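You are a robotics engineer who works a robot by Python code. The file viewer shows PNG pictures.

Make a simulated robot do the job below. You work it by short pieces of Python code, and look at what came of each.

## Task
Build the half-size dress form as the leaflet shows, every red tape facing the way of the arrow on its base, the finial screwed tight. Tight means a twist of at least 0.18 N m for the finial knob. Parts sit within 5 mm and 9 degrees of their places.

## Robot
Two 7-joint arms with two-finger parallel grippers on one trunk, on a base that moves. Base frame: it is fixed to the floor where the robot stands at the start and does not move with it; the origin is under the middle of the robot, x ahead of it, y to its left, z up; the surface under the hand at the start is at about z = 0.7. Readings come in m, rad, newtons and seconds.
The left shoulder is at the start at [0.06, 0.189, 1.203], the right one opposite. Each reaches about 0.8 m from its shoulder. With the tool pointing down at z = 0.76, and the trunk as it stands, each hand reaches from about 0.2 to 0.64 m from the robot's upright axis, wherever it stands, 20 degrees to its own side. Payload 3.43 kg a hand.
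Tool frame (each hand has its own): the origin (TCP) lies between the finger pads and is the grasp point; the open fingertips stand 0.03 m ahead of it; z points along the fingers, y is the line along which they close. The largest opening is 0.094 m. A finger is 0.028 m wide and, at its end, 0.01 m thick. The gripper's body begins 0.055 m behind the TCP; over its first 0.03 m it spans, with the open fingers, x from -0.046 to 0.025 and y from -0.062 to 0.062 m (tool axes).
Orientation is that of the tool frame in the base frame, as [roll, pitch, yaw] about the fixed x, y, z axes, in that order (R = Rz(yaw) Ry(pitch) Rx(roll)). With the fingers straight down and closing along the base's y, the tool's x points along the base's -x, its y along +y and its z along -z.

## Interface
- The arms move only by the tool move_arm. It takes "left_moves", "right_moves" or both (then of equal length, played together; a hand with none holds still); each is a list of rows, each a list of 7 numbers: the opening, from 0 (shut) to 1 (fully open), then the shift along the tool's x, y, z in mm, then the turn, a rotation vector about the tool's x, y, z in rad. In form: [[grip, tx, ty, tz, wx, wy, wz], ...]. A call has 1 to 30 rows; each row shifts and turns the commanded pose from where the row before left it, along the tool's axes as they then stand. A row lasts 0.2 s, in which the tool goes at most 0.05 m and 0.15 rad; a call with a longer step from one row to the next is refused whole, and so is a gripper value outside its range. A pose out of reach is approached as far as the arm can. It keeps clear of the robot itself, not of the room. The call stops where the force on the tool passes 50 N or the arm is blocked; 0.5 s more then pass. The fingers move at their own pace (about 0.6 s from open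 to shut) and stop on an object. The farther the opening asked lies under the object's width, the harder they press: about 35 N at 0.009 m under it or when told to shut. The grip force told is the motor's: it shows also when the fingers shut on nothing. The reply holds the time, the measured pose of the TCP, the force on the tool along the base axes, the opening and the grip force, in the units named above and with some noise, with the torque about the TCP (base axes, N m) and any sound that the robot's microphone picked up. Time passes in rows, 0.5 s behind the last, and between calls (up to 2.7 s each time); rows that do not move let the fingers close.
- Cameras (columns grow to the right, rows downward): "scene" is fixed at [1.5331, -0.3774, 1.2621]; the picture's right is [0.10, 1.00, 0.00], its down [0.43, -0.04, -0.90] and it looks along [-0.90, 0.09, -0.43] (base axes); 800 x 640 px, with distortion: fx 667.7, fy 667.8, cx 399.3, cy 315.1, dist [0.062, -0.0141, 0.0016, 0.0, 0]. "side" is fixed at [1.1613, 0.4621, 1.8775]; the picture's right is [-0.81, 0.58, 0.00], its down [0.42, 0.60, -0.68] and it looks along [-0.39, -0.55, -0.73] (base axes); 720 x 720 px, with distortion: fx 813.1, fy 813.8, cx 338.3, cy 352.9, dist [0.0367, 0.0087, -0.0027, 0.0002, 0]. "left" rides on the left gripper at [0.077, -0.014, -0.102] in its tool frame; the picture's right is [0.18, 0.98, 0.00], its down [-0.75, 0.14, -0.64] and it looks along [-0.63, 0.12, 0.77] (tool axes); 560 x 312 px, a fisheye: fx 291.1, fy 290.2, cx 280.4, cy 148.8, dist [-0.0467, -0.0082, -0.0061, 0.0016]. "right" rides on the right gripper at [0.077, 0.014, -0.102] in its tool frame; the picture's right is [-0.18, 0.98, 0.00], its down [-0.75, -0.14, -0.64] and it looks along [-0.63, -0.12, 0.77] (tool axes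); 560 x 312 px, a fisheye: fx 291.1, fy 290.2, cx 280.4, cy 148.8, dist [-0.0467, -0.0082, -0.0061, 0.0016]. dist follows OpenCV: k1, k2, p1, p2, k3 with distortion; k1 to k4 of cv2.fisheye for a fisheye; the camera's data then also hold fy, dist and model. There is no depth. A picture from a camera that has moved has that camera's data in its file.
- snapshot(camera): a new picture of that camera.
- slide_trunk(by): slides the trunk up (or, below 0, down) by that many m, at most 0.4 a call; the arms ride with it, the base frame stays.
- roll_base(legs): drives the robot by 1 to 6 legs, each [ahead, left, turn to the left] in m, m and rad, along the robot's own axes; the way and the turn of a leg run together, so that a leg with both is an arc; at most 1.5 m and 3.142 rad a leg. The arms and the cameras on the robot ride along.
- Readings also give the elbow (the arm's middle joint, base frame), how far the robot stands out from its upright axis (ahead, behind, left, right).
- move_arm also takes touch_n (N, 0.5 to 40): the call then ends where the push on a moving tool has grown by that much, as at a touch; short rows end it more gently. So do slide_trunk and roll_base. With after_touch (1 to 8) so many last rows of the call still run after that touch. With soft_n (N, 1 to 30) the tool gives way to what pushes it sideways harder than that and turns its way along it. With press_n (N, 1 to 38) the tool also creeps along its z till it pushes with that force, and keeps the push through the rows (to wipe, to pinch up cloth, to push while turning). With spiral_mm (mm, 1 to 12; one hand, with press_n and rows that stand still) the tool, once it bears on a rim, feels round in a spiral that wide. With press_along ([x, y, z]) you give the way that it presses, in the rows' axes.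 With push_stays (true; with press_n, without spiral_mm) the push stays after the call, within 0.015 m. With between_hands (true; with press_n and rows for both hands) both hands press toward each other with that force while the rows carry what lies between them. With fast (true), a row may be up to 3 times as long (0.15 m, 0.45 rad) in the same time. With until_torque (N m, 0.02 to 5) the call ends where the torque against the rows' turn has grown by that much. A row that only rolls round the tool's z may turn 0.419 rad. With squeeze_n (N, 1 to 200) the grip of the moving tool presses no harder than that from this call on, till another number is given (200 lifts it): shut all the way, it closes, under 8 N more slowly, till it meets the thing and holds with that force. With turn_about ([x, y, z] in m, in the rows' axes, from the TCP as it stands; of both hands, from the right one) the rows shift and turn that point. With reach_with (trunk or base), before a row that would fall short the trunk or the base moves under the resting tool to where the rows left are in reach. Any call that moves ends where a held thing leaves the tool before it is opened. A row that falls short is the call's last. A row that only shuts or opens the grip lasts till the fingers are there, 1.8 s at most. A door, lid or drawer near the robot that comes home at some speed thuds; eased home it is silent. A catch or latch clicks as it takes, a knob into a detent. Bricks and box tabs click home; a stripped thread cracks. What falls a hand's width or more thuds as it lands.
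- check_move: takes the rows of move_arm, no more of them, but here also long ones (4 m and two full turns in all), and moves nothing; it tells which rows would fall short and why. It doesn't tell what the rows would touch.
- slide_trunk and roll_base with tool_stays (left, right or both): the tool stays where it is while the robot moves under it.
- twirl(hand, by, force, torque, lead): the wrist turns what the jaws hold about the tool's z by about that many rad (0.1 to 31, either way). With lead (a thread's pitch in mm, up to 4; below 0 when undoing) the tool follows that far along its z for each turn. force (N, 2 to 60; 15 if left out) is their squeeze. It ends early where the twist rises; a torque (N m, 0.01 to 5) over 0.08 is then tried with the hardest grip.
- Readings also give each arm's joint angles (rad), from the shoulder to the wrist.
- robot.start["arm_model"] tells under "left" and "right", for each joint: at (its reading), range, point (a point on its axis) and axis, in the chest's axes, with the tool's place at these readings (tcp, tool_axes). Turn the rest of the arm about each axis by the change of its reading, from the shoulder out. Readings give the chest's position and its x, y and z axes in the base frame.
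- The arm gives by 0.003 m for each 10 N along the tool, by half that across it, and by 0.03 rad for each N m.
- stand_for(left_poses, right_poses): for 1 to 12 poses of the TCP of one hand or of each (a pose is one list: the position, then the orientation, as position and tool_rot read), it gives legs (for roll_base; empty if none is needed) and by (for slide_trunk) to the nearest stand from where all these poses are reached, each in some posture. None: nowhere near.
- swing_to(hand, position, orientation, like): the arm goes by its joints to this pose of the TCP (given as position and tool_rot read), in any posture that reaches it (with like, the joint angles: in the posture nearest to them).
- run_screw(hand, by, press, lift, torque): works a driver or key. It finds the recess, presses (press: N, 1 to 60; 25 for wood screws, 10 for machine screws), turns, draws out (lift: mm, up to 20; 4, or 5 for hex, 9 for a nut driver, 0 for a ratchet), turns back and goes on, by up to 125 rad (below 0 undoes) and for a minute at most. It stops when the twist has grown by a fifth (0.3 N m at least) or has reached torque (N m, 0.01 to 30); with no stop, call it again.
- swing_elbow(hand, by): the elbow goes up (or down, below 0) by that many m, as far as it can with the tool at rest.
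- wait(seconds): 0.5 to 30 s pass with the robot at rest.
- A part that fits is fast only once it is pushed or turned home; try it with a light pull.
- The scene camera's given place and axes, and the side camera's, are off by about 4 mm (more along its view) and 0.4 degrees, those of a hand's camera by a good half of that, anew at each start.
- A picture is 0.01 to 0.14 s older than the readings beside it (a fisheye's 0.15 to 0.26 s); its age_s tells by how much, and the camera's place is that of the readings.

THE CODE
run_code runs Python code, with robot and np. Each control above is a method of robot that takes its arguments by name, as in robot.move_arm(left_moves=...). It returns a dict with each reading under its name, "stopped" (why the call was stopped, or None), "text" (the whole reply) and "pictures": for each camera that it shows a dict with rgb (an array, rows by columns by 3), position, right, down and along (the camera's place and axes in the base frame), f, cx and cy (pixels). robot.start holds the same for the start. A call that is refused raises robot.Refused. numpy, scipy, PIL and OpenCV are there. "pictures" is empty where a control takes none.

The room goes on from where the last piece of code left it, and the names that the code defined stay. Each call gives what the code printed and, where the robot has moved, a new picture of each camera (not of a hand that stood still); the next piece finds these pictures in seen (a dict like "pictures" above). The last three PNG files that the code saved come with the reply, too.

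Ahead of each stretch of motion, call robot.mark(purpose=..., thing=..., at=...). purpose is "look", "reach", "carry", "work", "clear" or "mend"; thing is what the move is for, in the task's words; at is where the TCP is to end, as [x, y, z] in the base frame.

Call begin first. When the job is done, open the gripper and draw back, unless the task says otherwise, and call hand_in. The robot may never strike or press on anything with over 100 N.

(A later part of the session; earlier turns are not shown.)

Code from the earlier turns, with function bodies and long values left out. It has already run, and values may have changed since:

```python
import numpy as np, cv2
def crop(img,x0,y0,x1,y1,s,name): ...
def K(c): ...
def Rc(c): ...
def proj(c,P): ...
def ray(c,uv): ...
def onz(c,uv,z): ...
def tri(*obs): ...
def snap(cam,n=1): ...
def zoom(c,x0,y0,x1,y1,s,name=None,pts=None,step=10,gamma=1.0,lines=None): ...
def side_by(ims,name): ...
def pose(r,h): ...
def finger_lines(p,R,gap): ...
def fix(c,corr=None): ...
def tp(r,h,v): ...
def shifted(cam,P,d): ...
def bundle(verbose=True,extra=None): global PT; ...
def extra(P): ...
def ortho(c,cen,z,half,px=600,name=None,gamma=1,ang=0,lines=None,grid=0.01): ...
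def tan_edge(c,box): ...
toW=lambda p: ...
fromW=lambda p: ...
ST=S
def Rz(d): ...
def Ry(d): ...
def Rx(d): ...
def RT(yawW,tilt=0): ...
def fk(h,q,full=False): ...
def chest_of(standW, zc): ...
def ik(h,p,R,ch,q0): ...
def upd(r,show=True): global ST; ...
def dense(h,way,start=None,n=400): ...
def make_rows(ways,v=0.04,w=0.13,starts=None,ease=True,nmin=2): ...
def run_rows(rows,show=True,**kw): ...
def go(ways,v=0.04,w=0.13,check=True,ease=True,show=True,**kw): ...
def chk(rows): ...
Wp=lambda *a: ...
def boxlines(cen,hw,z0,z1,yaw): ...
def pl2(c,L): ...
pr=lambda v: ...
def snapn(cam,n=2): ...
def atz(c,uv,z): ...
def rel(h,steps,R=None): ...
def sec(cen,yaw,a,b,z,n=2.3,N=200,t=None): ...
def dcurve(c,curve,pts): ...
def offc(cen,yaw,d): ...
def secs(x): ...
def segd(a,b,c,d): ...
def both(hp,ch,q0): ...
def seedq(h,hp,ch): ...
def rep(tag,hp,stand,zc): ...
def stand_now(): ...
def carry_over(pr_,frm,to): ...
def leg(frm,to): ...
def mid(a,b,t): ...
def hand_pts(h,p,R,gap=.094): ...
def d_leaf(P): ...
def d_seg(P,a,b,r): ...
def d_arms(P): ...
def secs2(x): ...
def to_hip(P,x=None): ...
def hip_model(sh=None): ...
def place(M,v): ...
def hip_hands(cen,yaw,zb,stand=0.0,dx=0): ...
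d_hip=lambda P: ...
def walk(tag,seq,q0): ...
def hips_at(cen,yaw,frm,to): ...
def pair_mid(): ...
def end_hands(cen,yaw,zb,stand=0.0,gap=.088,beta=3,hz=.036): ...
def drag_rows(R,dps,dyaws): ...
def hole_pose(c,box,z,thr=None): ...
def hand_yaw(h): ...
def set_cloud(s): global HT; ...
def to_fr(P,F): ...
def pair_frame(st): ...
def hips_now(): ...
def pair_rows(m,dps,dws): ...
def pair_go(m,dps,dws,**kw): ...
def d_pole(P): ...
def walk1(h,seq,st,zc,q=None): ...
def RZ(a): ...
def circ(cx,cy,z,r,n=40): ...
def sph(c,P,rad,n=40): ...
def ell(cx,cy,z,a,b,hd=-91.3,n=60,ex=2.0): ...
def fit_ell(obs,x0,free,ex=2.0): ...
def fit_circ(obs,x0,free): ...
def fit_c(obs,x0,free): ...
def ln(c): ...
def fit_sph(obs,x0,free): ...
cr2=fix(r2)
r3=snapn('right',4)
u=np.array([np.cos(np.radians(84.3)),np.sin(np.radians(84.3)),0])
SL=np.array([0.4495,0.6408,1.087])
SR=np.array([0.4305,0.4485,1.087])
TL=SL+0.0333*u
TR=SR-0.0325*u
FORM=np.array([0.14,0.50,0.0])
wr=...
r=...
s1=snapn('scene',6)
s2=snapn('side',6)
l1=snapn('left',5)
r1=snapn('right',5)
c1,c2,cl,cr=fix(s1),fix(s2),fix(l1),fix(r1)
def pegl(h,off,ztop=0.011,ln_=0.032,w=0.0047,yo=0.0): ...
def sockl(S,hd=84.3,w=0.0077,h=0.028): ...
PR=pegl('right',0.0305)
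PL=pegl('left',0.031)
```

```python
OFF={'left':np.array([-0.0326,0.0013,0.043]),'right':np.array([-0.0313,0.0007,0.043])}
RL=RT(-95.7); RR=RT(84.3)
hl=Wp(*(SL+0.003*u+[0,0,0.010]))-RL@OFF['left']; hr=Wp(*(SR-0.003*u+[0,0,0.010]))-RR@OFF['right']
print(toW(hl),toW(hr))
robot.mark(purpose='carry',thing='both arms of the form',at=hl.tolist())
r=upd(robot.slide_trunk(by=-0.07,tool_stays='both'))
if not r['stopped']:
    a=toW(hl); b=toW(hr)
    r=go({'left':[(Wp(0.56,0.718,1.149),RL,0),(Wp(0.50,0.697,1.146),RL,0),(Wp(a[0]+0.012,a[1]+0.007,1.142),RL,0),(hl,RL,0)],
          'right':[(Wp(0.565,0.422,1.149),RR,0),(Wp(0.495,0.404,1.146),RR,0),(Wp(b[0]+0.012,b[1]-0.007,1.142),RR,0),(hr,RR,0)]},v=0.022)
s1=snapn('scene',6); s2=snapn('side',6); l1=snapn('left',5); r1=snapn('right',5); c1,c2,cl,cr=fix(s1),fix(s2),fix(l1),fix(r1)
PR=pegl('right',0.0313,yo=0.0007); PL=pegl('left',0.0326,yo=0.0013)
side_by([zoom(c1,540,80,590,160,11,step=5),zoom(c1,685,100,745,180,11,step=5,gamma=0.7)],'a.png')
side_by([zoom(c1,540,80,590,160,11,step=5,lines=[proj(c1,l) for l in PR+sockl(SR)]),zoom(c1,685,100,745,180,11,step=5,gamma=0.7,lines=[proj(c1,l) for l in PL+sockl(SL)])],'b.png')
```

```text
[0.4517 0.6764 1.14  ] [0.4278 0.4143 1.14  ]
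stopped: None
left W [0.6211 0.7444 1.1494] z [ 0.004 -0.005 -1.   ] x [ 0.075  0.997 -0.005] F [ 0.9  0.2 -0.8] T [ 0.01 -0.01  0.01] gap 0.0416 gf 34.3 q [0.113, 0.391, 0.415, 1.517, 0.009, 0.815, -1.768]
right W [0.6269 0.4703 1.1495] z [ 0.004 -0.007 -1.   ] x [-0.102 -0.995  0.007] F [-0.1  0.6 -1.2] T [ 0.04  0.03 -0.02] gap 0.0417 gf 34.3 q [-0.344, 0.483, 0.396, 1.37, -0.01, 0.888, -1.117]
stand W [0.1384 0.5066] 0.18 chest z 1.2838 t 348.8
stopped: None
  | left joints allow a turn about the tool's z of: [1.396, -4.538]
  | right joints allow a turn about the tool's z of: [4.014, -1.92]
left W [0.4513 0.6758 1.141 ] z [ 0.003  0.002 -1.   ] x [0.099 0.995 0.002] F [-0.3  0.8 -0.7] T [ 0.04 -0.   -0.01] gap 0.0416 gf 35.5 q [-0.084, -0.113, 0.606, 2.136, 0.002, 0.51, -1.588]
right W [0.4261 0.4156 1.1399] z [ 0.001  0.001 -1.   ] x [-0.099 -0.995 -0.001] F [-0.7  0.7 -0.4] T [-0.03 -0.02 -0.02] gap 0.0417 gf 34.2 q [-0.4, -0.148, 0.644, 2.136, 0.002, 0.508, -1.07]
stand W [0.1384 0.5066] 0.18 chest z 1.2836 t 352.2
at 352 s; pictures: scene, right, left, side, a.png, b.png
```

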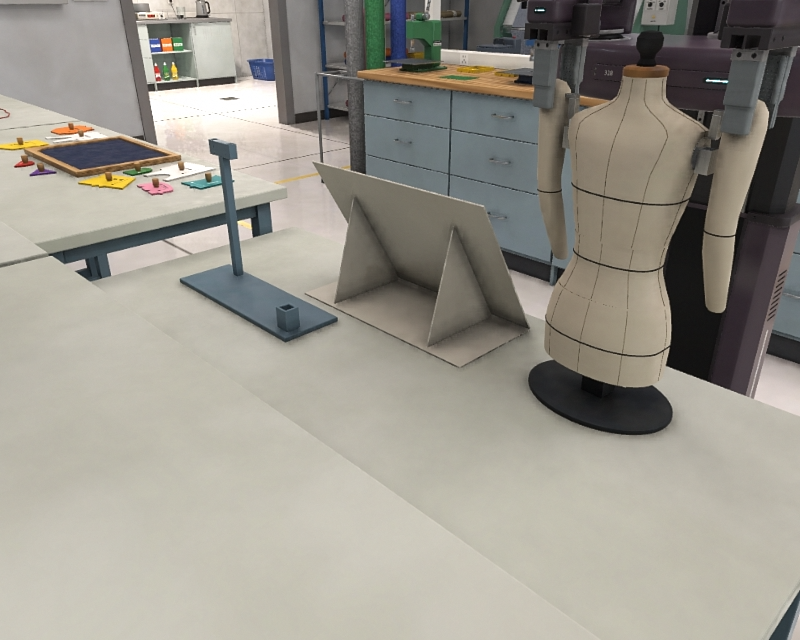

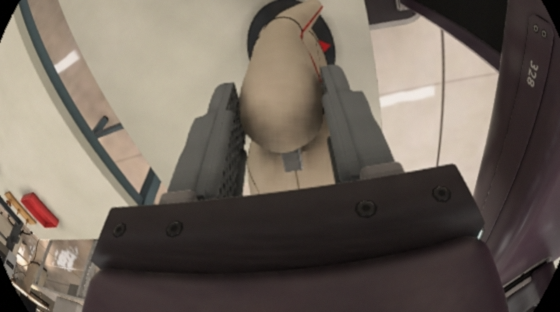

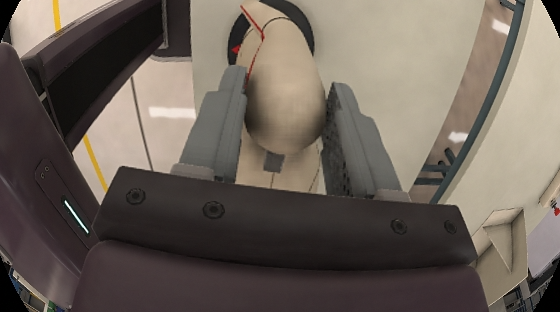

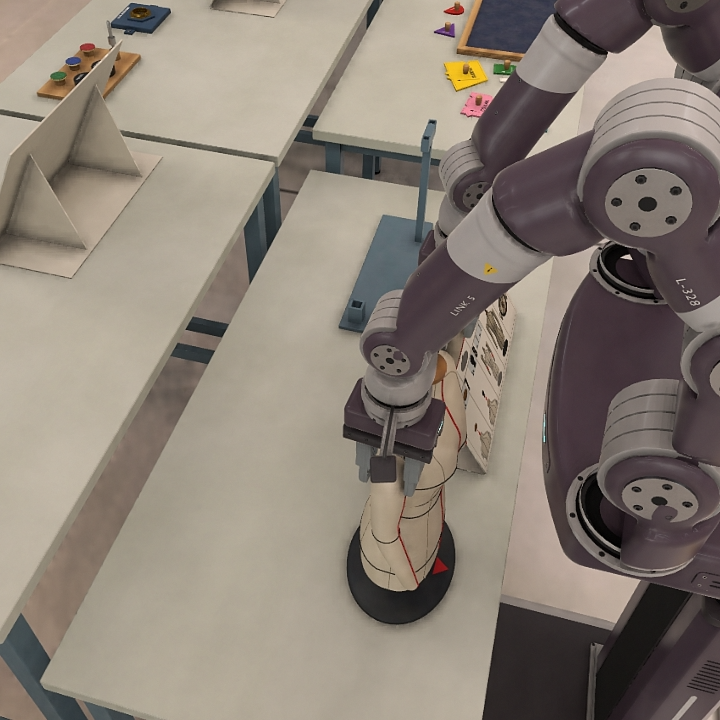

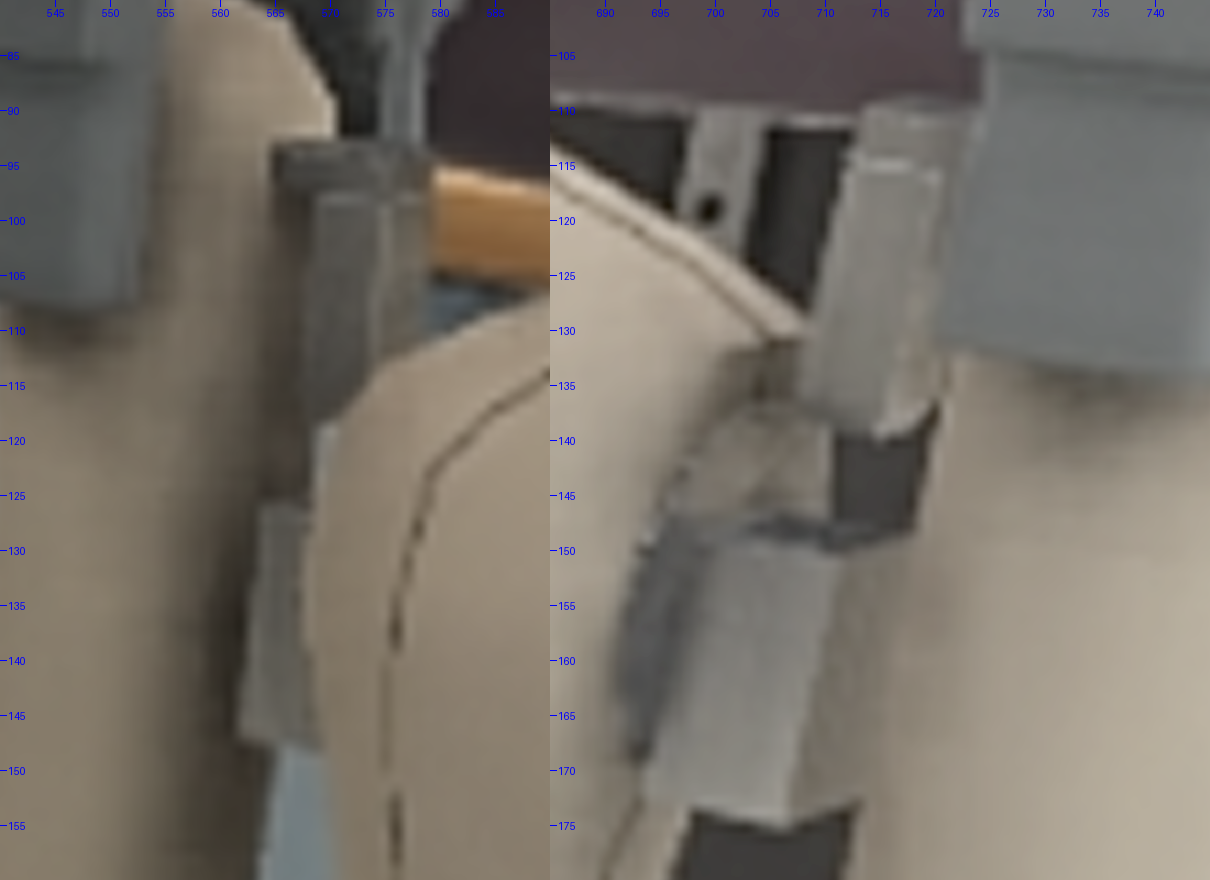

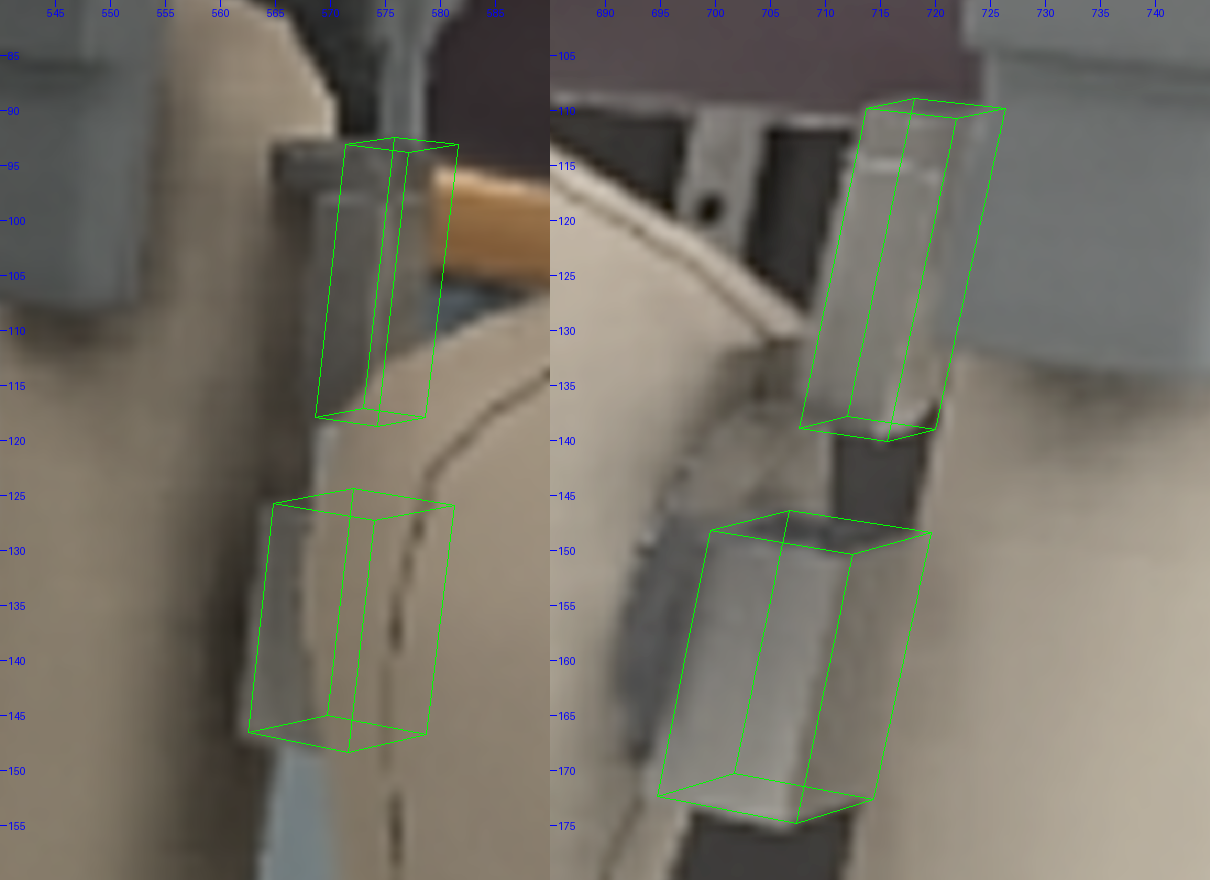

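```python
def seam(S,sg): return np.array([Wp(*(S-sg*u*d+[0,0,z])) for d,z in ((0.012,0.017),(0.02,0.022),(0.04,0.032),(0.06,0.042))])
side_by([zoom(cl,240,135,310,200,12,step=5,lines=[proj(cl,l) for l in PL[:1]+[seam(SL,1)]]),zoom(cr,260,135,330,200,12,step=5,lines=[proj(cr,l) for l in PR[:1]+[seam(SR,-1)]])],'a.png')
for h,S in (('left',SL),('right',SR)):
    p,R=pose(ST,h); d=toW(p+R@OFF[h])-S; print(h,'tip-socket',d,'along u',d@u)
```

```text
left tip-socket [-0.      0.0025  0.0109] along u 0.002503787705793237
right tip-socket [-0.002  -0.0017  0.0099] along u -0.0018631184183977658
at 352 s; pictures: a.png
```

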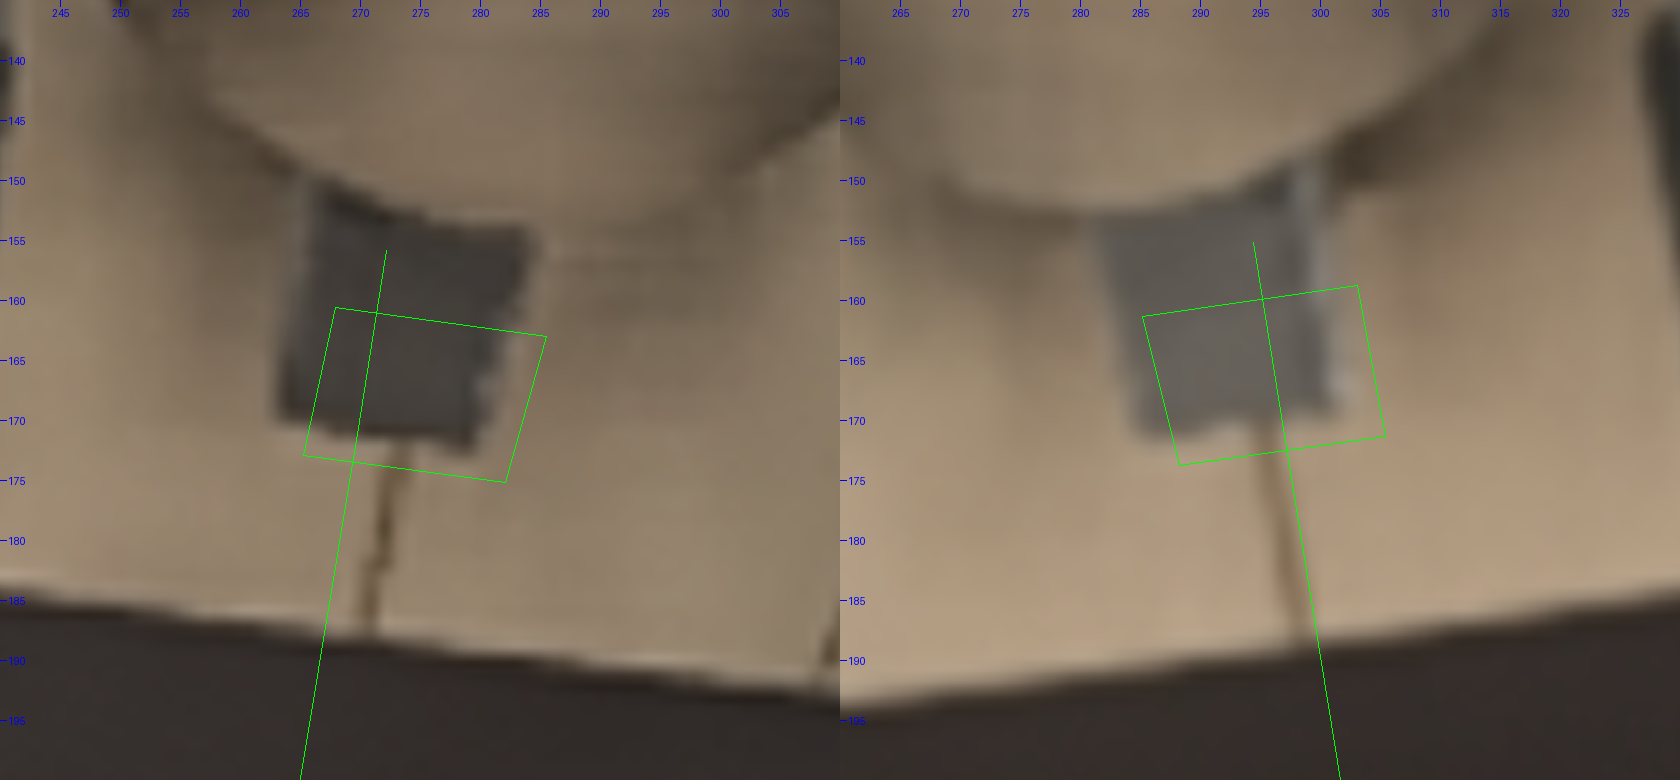

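```python
robot.mark(purpose='carry',thing='both arms of the form',at=Wp(0.4548,0.674,1.106).tolist())
dl=np.array([0.0033,-0.0018,0]); dr=np.array([0.001,0.0025,0]); dn=np.array([0,0,-0.0025])
rows={'left':rel('left',[(dl/2+dn*0.6,0)]*2+[(dn,0)]*14),'right':rel('right',[(dr/2+dn*0.5,0)]*2+[(dn,0)]*14)}
r=run_rows(rows,touch_n=4)
s1=snapn('scene',5); l1=snapn('left',4); r1=snapn('right',4)
side_by([zoom(s1,540,90,590,170,9,step=5),zoom(s1,685,110,745,190,9,step=5,gamma=0.7)],'a.png')
side_by([zoom(l1,240,135,310,200,11,step=5),zoom(r1,260,135,330,200,11,step=5)],'b.png')
```

```text
stopped: stopped in row 16 (right hand): the force on the tool changed by as much as was asked; the commanded pose now lies on the row's line, as far along as the tool got
  | left joints allow a turn about the tool's z of: [1.396, -4.538]
  | right joints allow a turn about the tool's z of: [4.014, -1.92]
  | stopped in row 16 (right hand): the force on the tool changed by as much as was asked; the commanded pose now lies on the row's line, as far along as the tool got
left W [0.4541 0.6752 1.1075] z [ 0.003  0.002 -1.   ] x [0.099 0.995 0.002] F [ 0.3  0.  -1. ] T [0.03 0.   0.  ] gap 0.0416 gf 34.5 q [-0.087, -0.031, 0.674, 2.103, 0.0, 0.394, -1.585]
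right W [0.4294 0.4173 1.1077] z [ 0.001 -0.    -1.   ] x [-0.099 -0.995  0.   ] F [-0.1 -0.  -0.4] T [ 0.01 -0.01 -0.01] gap 0.0417 gf 33.8 q [-0.41, -0.072, 0.709, 2.105, 0.0, 0.401, -1.058]
stand W [0.1384 0.5066] 0.18 chest z 1.2835 t 355.9
at 356 s; pictures: scene, right, left, side, a.png, b.png
```

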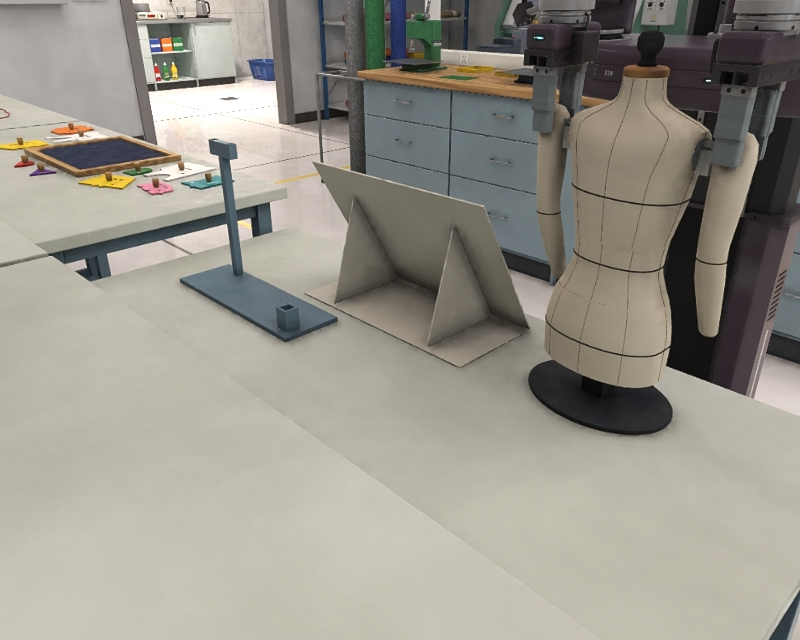

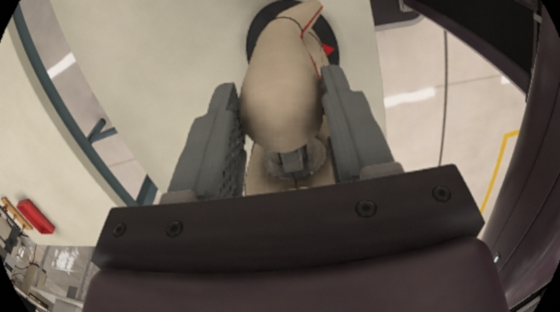

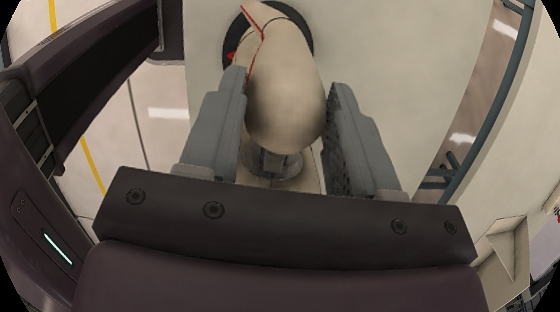

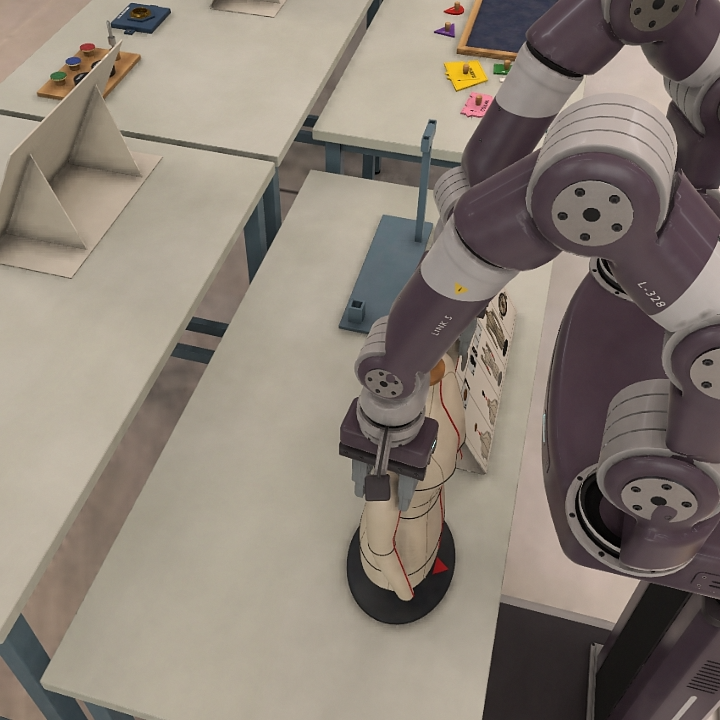

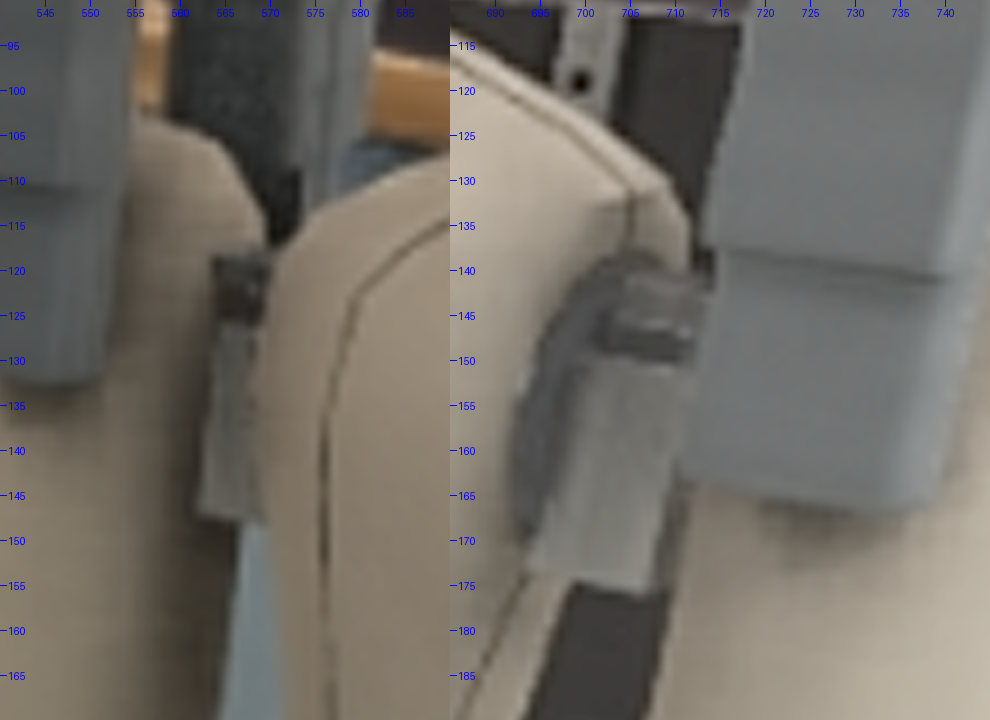

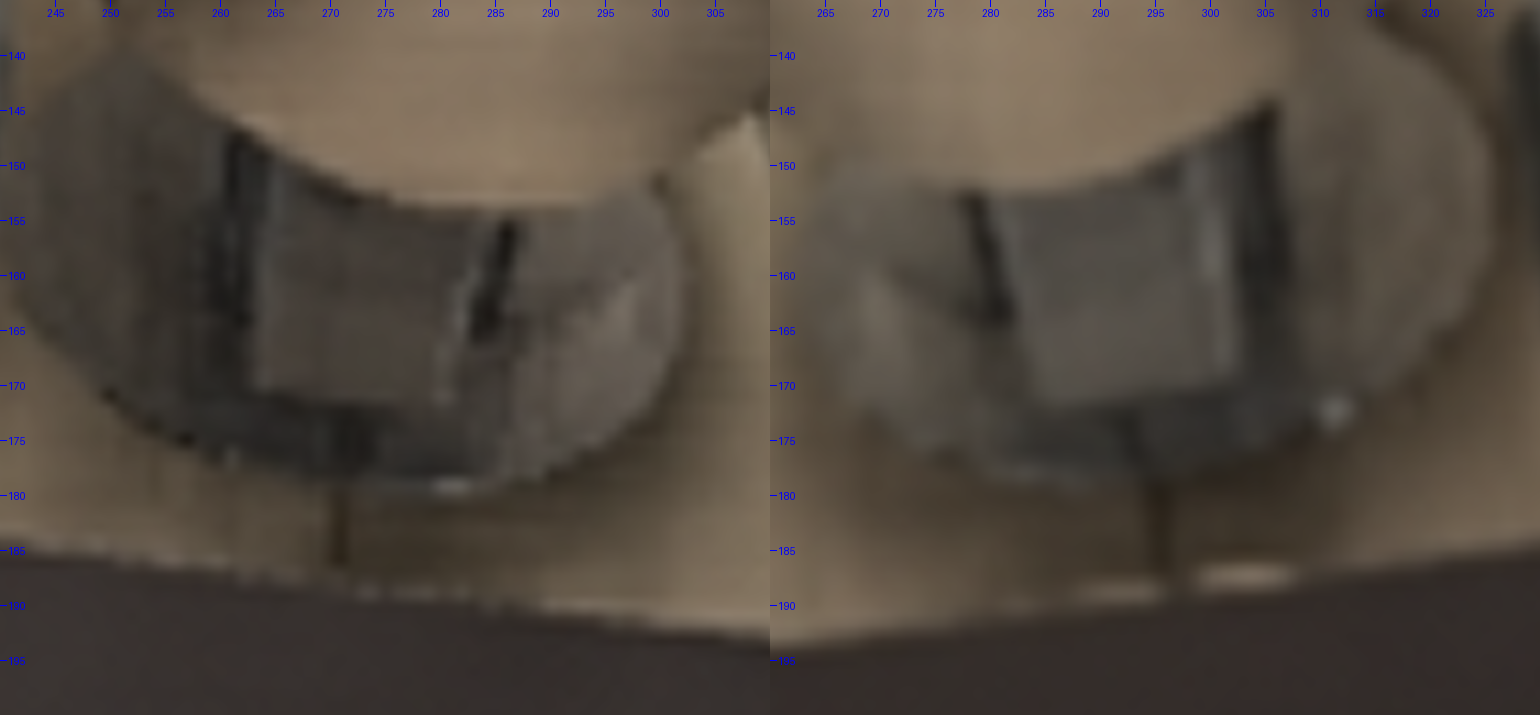

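```python
pl,Rl=pose(ST,'left'); pr,Rr=pose(ST,'right'); C=(pl+pr)/2
def turned(p,R,a,dz): return (C+Rz(a)@(p-C)+np.array([0,0,dz]),Rz(a)@R,0)
robot.mark(purpose='work',thing='chest and arms',at=turned(pl,Rl,4.2,-0.001)[0].tolist())
r=go({'left':[turned(pl,Rl,2.1,-0.0005),turned(pl,Rl,4.2,-0.001)],'right':[turned(pr,Rr,2.1,-0.0005),turned(pr,Rr,4.2,-0.001)]},v=0.0025,w=0.02,touch_n=6)
s1=snapn('scene',5); s2=snapn('side',5)
side_by([zoom(s1,520,90,770,440,3,step=20),zoom(s2,335,340,480,635,3.55,step=20)],'a.png')
```

```text
stopped: None
  | left joints allow a turn about the tool's z of: [1.396, -4.538]
  | right joints allow a turn about the tool's z of: [4.014, -1.745]
left W [0.4459 0.6745 1.1067] z [-0.002 -0.007 -1.   ] x [ 0.033  0.999 -0.007] F [ 1.5 -3.8  0.7] T [-0.14  0.01  0.01] gap 0.0416 gf 34.9 q [-0.08, -0.052, 0.681, 2.133, 0.023, 0.38, -1.543]
right W [0.4377 0.4178 1.1081] z [-0.004  0.008 -1.   ] x [-0.03  -1.    -0.008] F [-1.4  2.9  0.4] T [0.1  0.04 0.03] gap 0.0417 gf 34.4 q [-0.386, -0.047, 0.702, 2.073, 0.019, 0.414, -1.171]
stand W [0.1384 0.5066] 0.18 chest z 1.2836 t 357.6
at 358 s; pictures: scene, right, left, side, a.png
```

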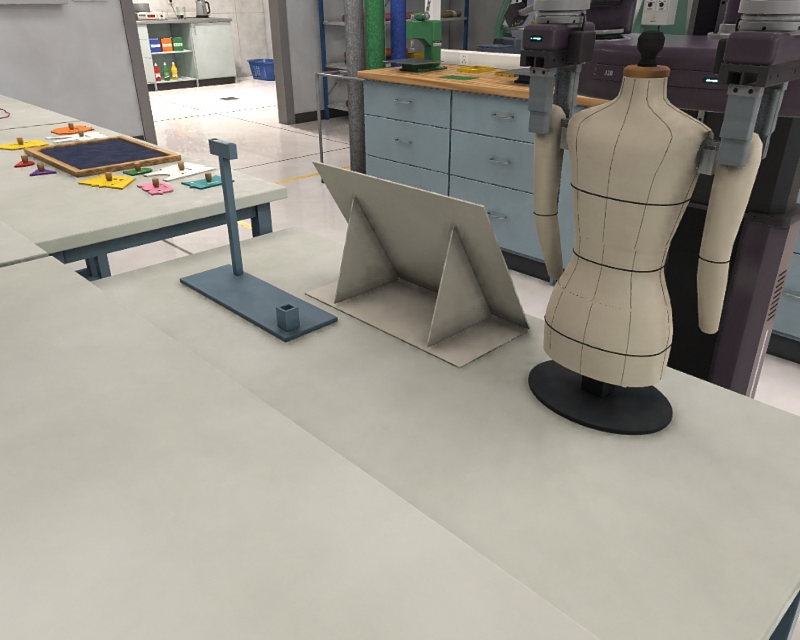

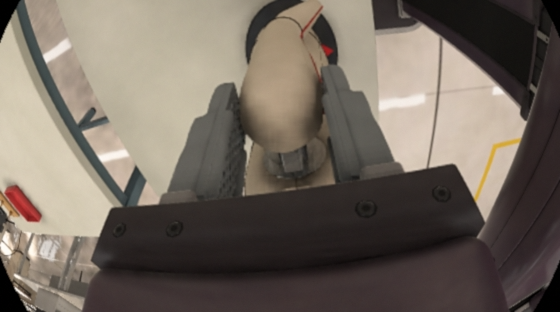

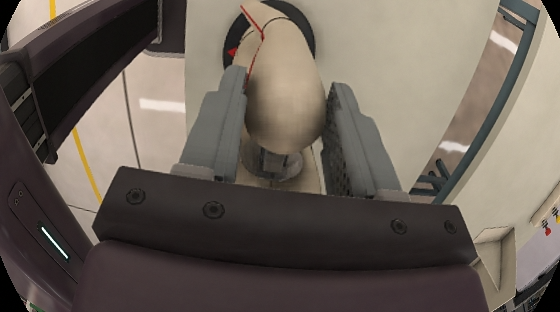

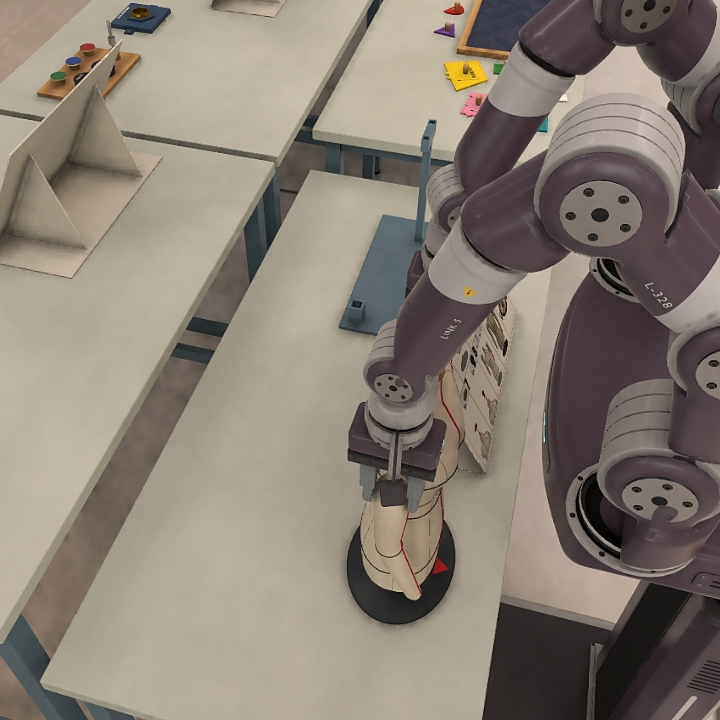

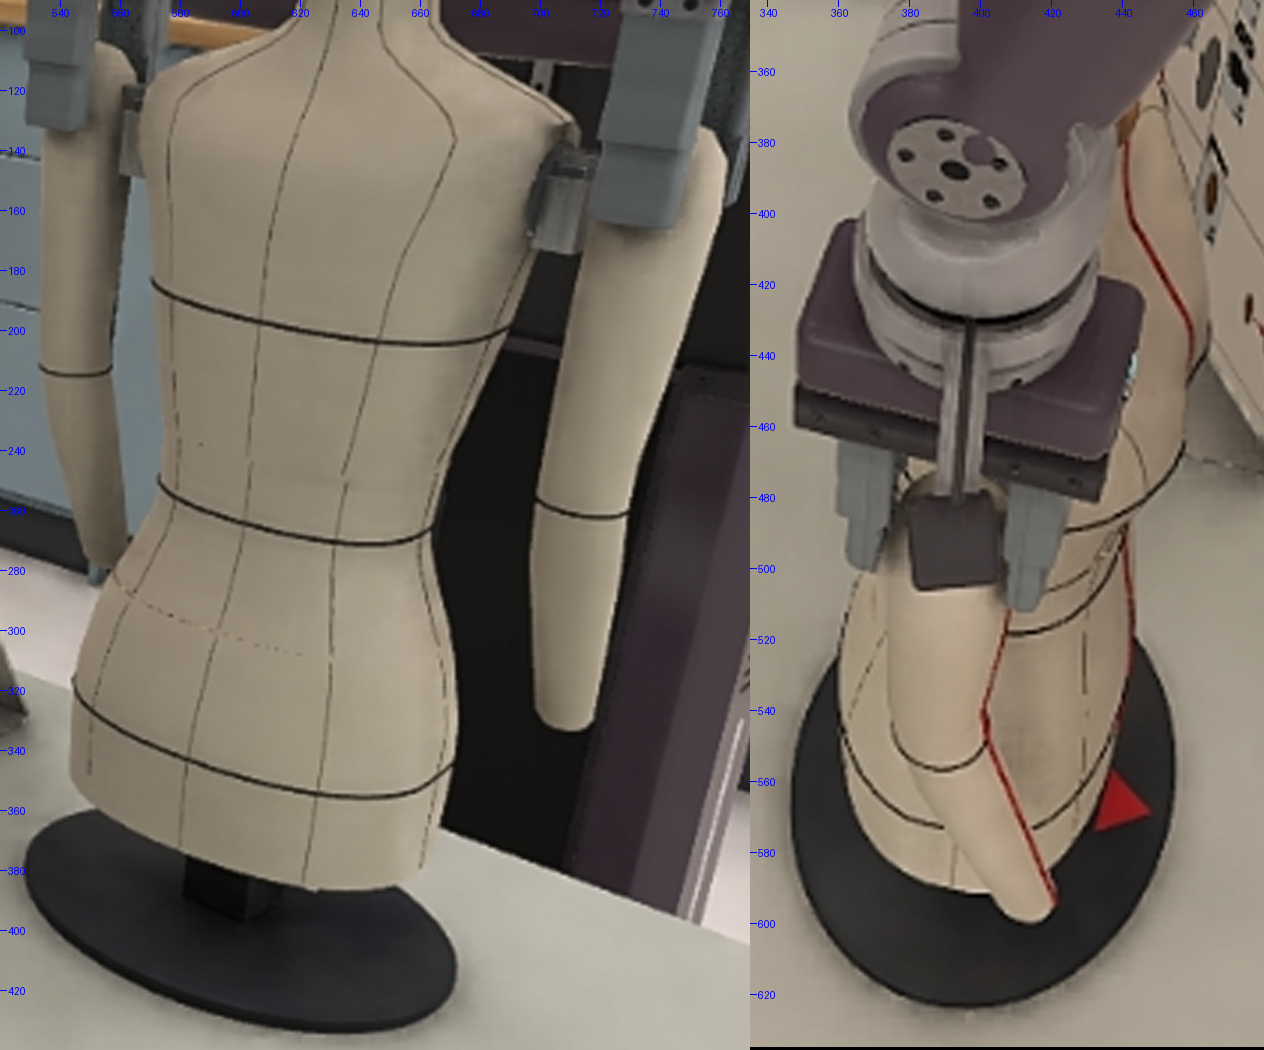

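```python
robot.mark(purpose='clear',thing='both arms of the form',at=Wp(0.44,0.78,1.22).tolist())
sl=[((0,0,0),0.66),((0,0,0.006),0.7),((0,0,0.018),0.7),((0,0.003,0.026),0.7),((0,0.016,0.027),0.7),((0,0.03,0.02),0.7),((0,0.032,0.01),0.7),((0,0.02,0.004),0.7),((0,0.006,0),0.7)]
sr=[((d[0],-d[1],d[2]),g) for d,g in sl]
r=run_rows({'left':rel('left',sl),'right':rel('right',sr)})
s1=snapn('scene',6); s2=snapn('side',6); l1=snapn('left',4); r1=snapn('right',4)
side_by([zoom(s1,515,20,775,440,2.6,step=20),zoom(s2,335,325,480,635,3.5,step=20)],'a.png')
side_by([zoom(s1,530,90,590,170,10,step=5),zoom(s1,685,110,765,190,10,step=5,gamma=0.7)],'b.png')
```

```text
stopped: None
  | left joints allow a turn about the tool's z of: [1.047, -4.887]
  | right joints allow a turn about the tool's z of: [4.538, -1.396]
left W [0.4431 0.7823 1.2172] z [ 0.    -0.006 -1.   ] x [ 0.031  1.    -0.006] F [0.3 0.1 0.5] T [ 0.02 -0.01  0.01] gap 0.0659 gf 0.1 q [0.344, -0.073, 0.227, 2.236, 0.009, 0.75, -1.955]
right W [0.4388 0.3103 1.2202] z [-0.002  0.001 -1.   ] x [-0.028 -1.    -0.001] F [-1.1 -0.  -0.3] T [-0.02  0.04 -0.01] gap 0.0657 gf 0.1 q [0.04, -0.33, 0.546, 2.11, 0.003, 0.815, -1.583]
stand W [0.1384 0.5066] 0.18 chest z 1.2871 t 360.4
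at 360 s; pictures: scene, right, left, side, a.png, b.png
```

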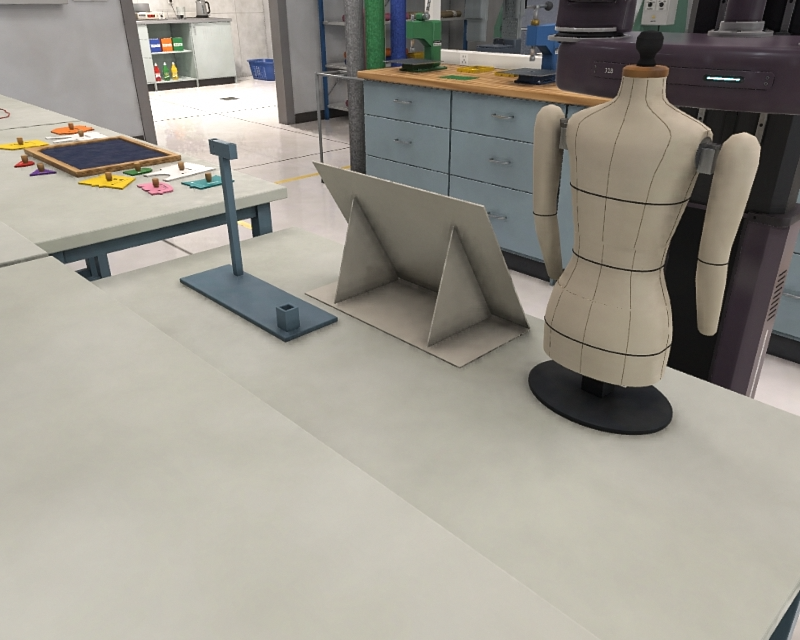

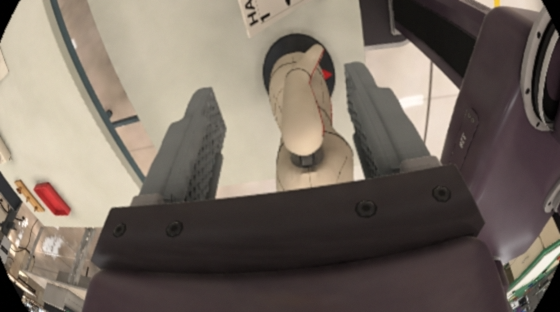

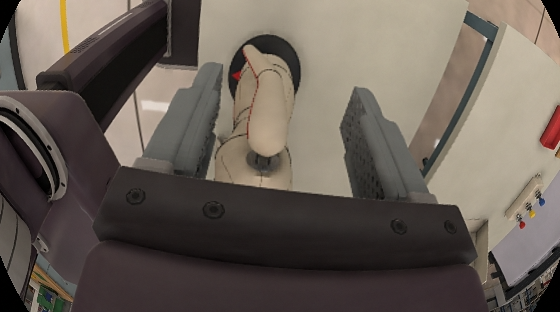

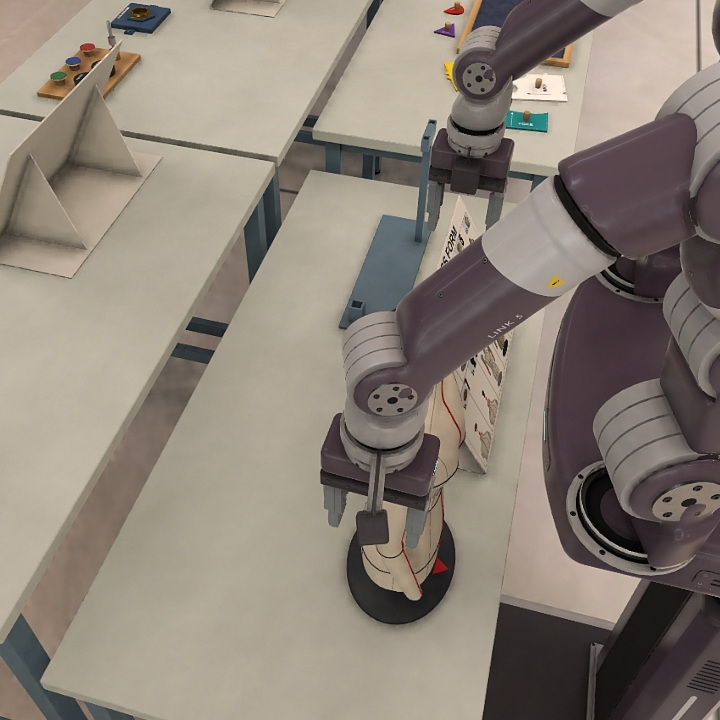

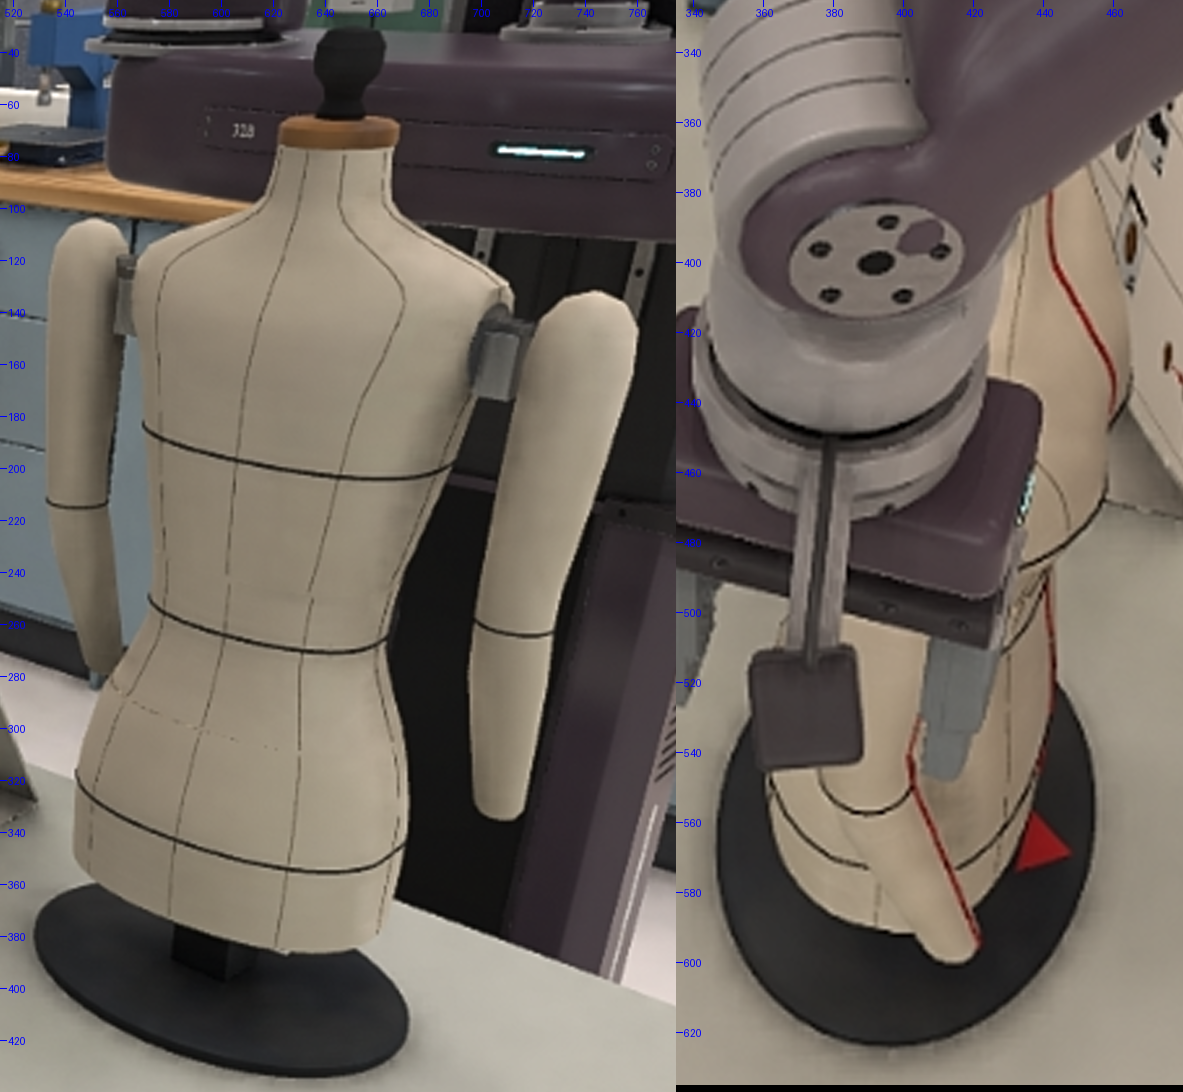

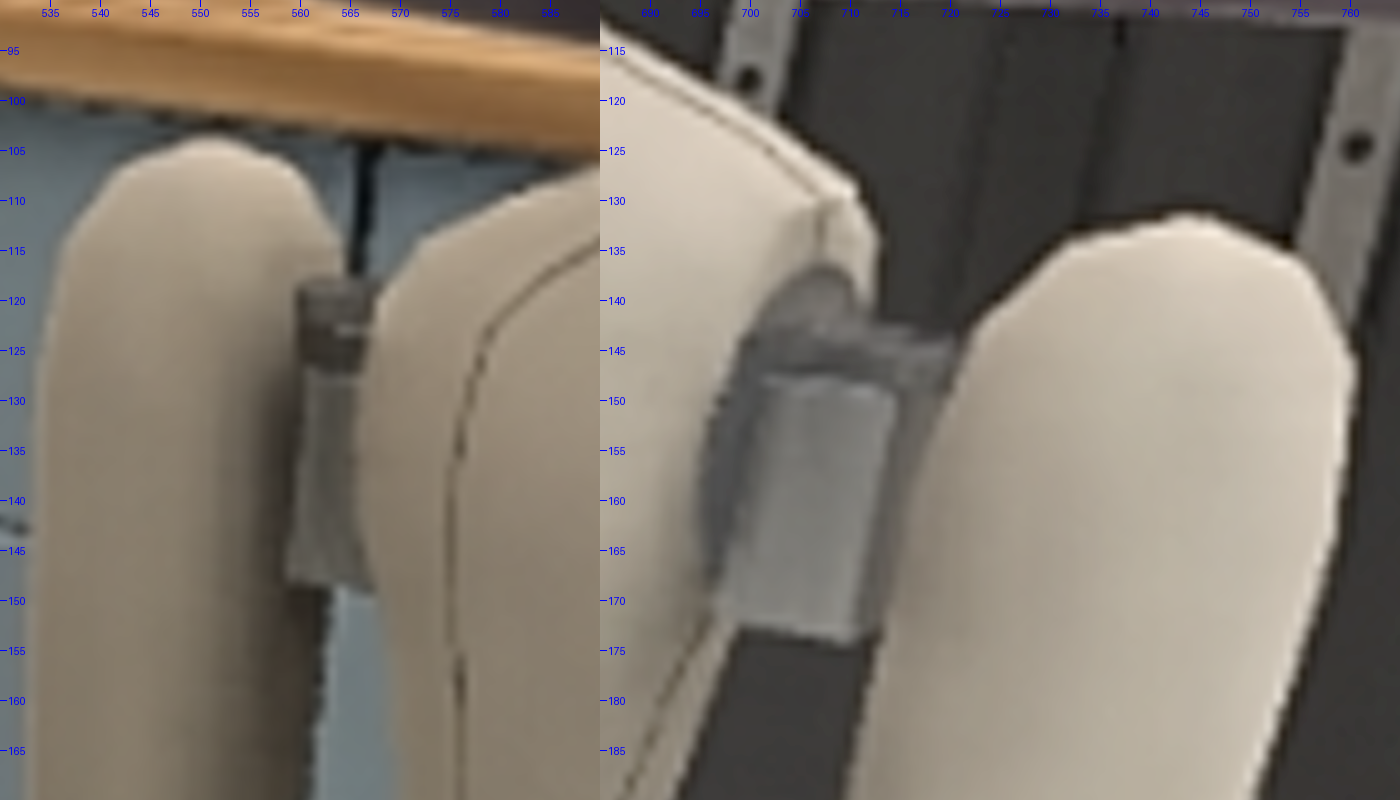

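```python
c1,cl,cr=fix(s1),fix(l1),fix(r1)
Lo=[(c1,[(722.5,142.5),(731.5,134.2),(744,131.3),(755,136),(760.5,146.5)])]
Ro=[(c1,[(534.5,122),(536.3,114),(542.5,106.3),(551,103.6),(559.5,106.5),(564.3,114)])]
side_by([zoom(cl,235,110,300,190,11,step=5),zoom(cr,275,110,340,190,11,step=5)],'a.png')
print(fit_sph(Lo,[0.4445,0.674,1.09,0.02],[1,2])); print(fit_sph(Ro,[0.4385,0.417,1.09,0.02],[1,2]))
def zat(c,uv,X):
    d=toW(ray(c,uv)[0]); o=toW(c['position']); return o+d*(X-o[0])/d[0]
print('L hook top',zat(c1,(712,143.3),0.448),'sock',zat(c1,(712,148.8),0.451))
print('R hook top',zat(c1,(562,118.6),0.444),'under',zat(c1,(562,123),0.444),'sock',zat(c1,(562,127),0.447))
```

```text
(array([0.4445, 0.6717, 1.0888, 0.02  ]), array([-0. ,  0. ,  0.2, -0.2,  0.1]))
(array([0.4385, 0.4156, 1.0933, 0.02  ]), array([ 0.7, -0.3, -0.1,  0.1,  0.2,  0.2]))
L hook top [0.448  0.6417 1.0926] sock [0.451  0.6441 1.0872]
R hook top [0.444  0.4385 1.0971] under [0.444  0.4392 1.0914] sock [0.447  0.4418 1.0869]
at 360 s; pictures: a.png
```

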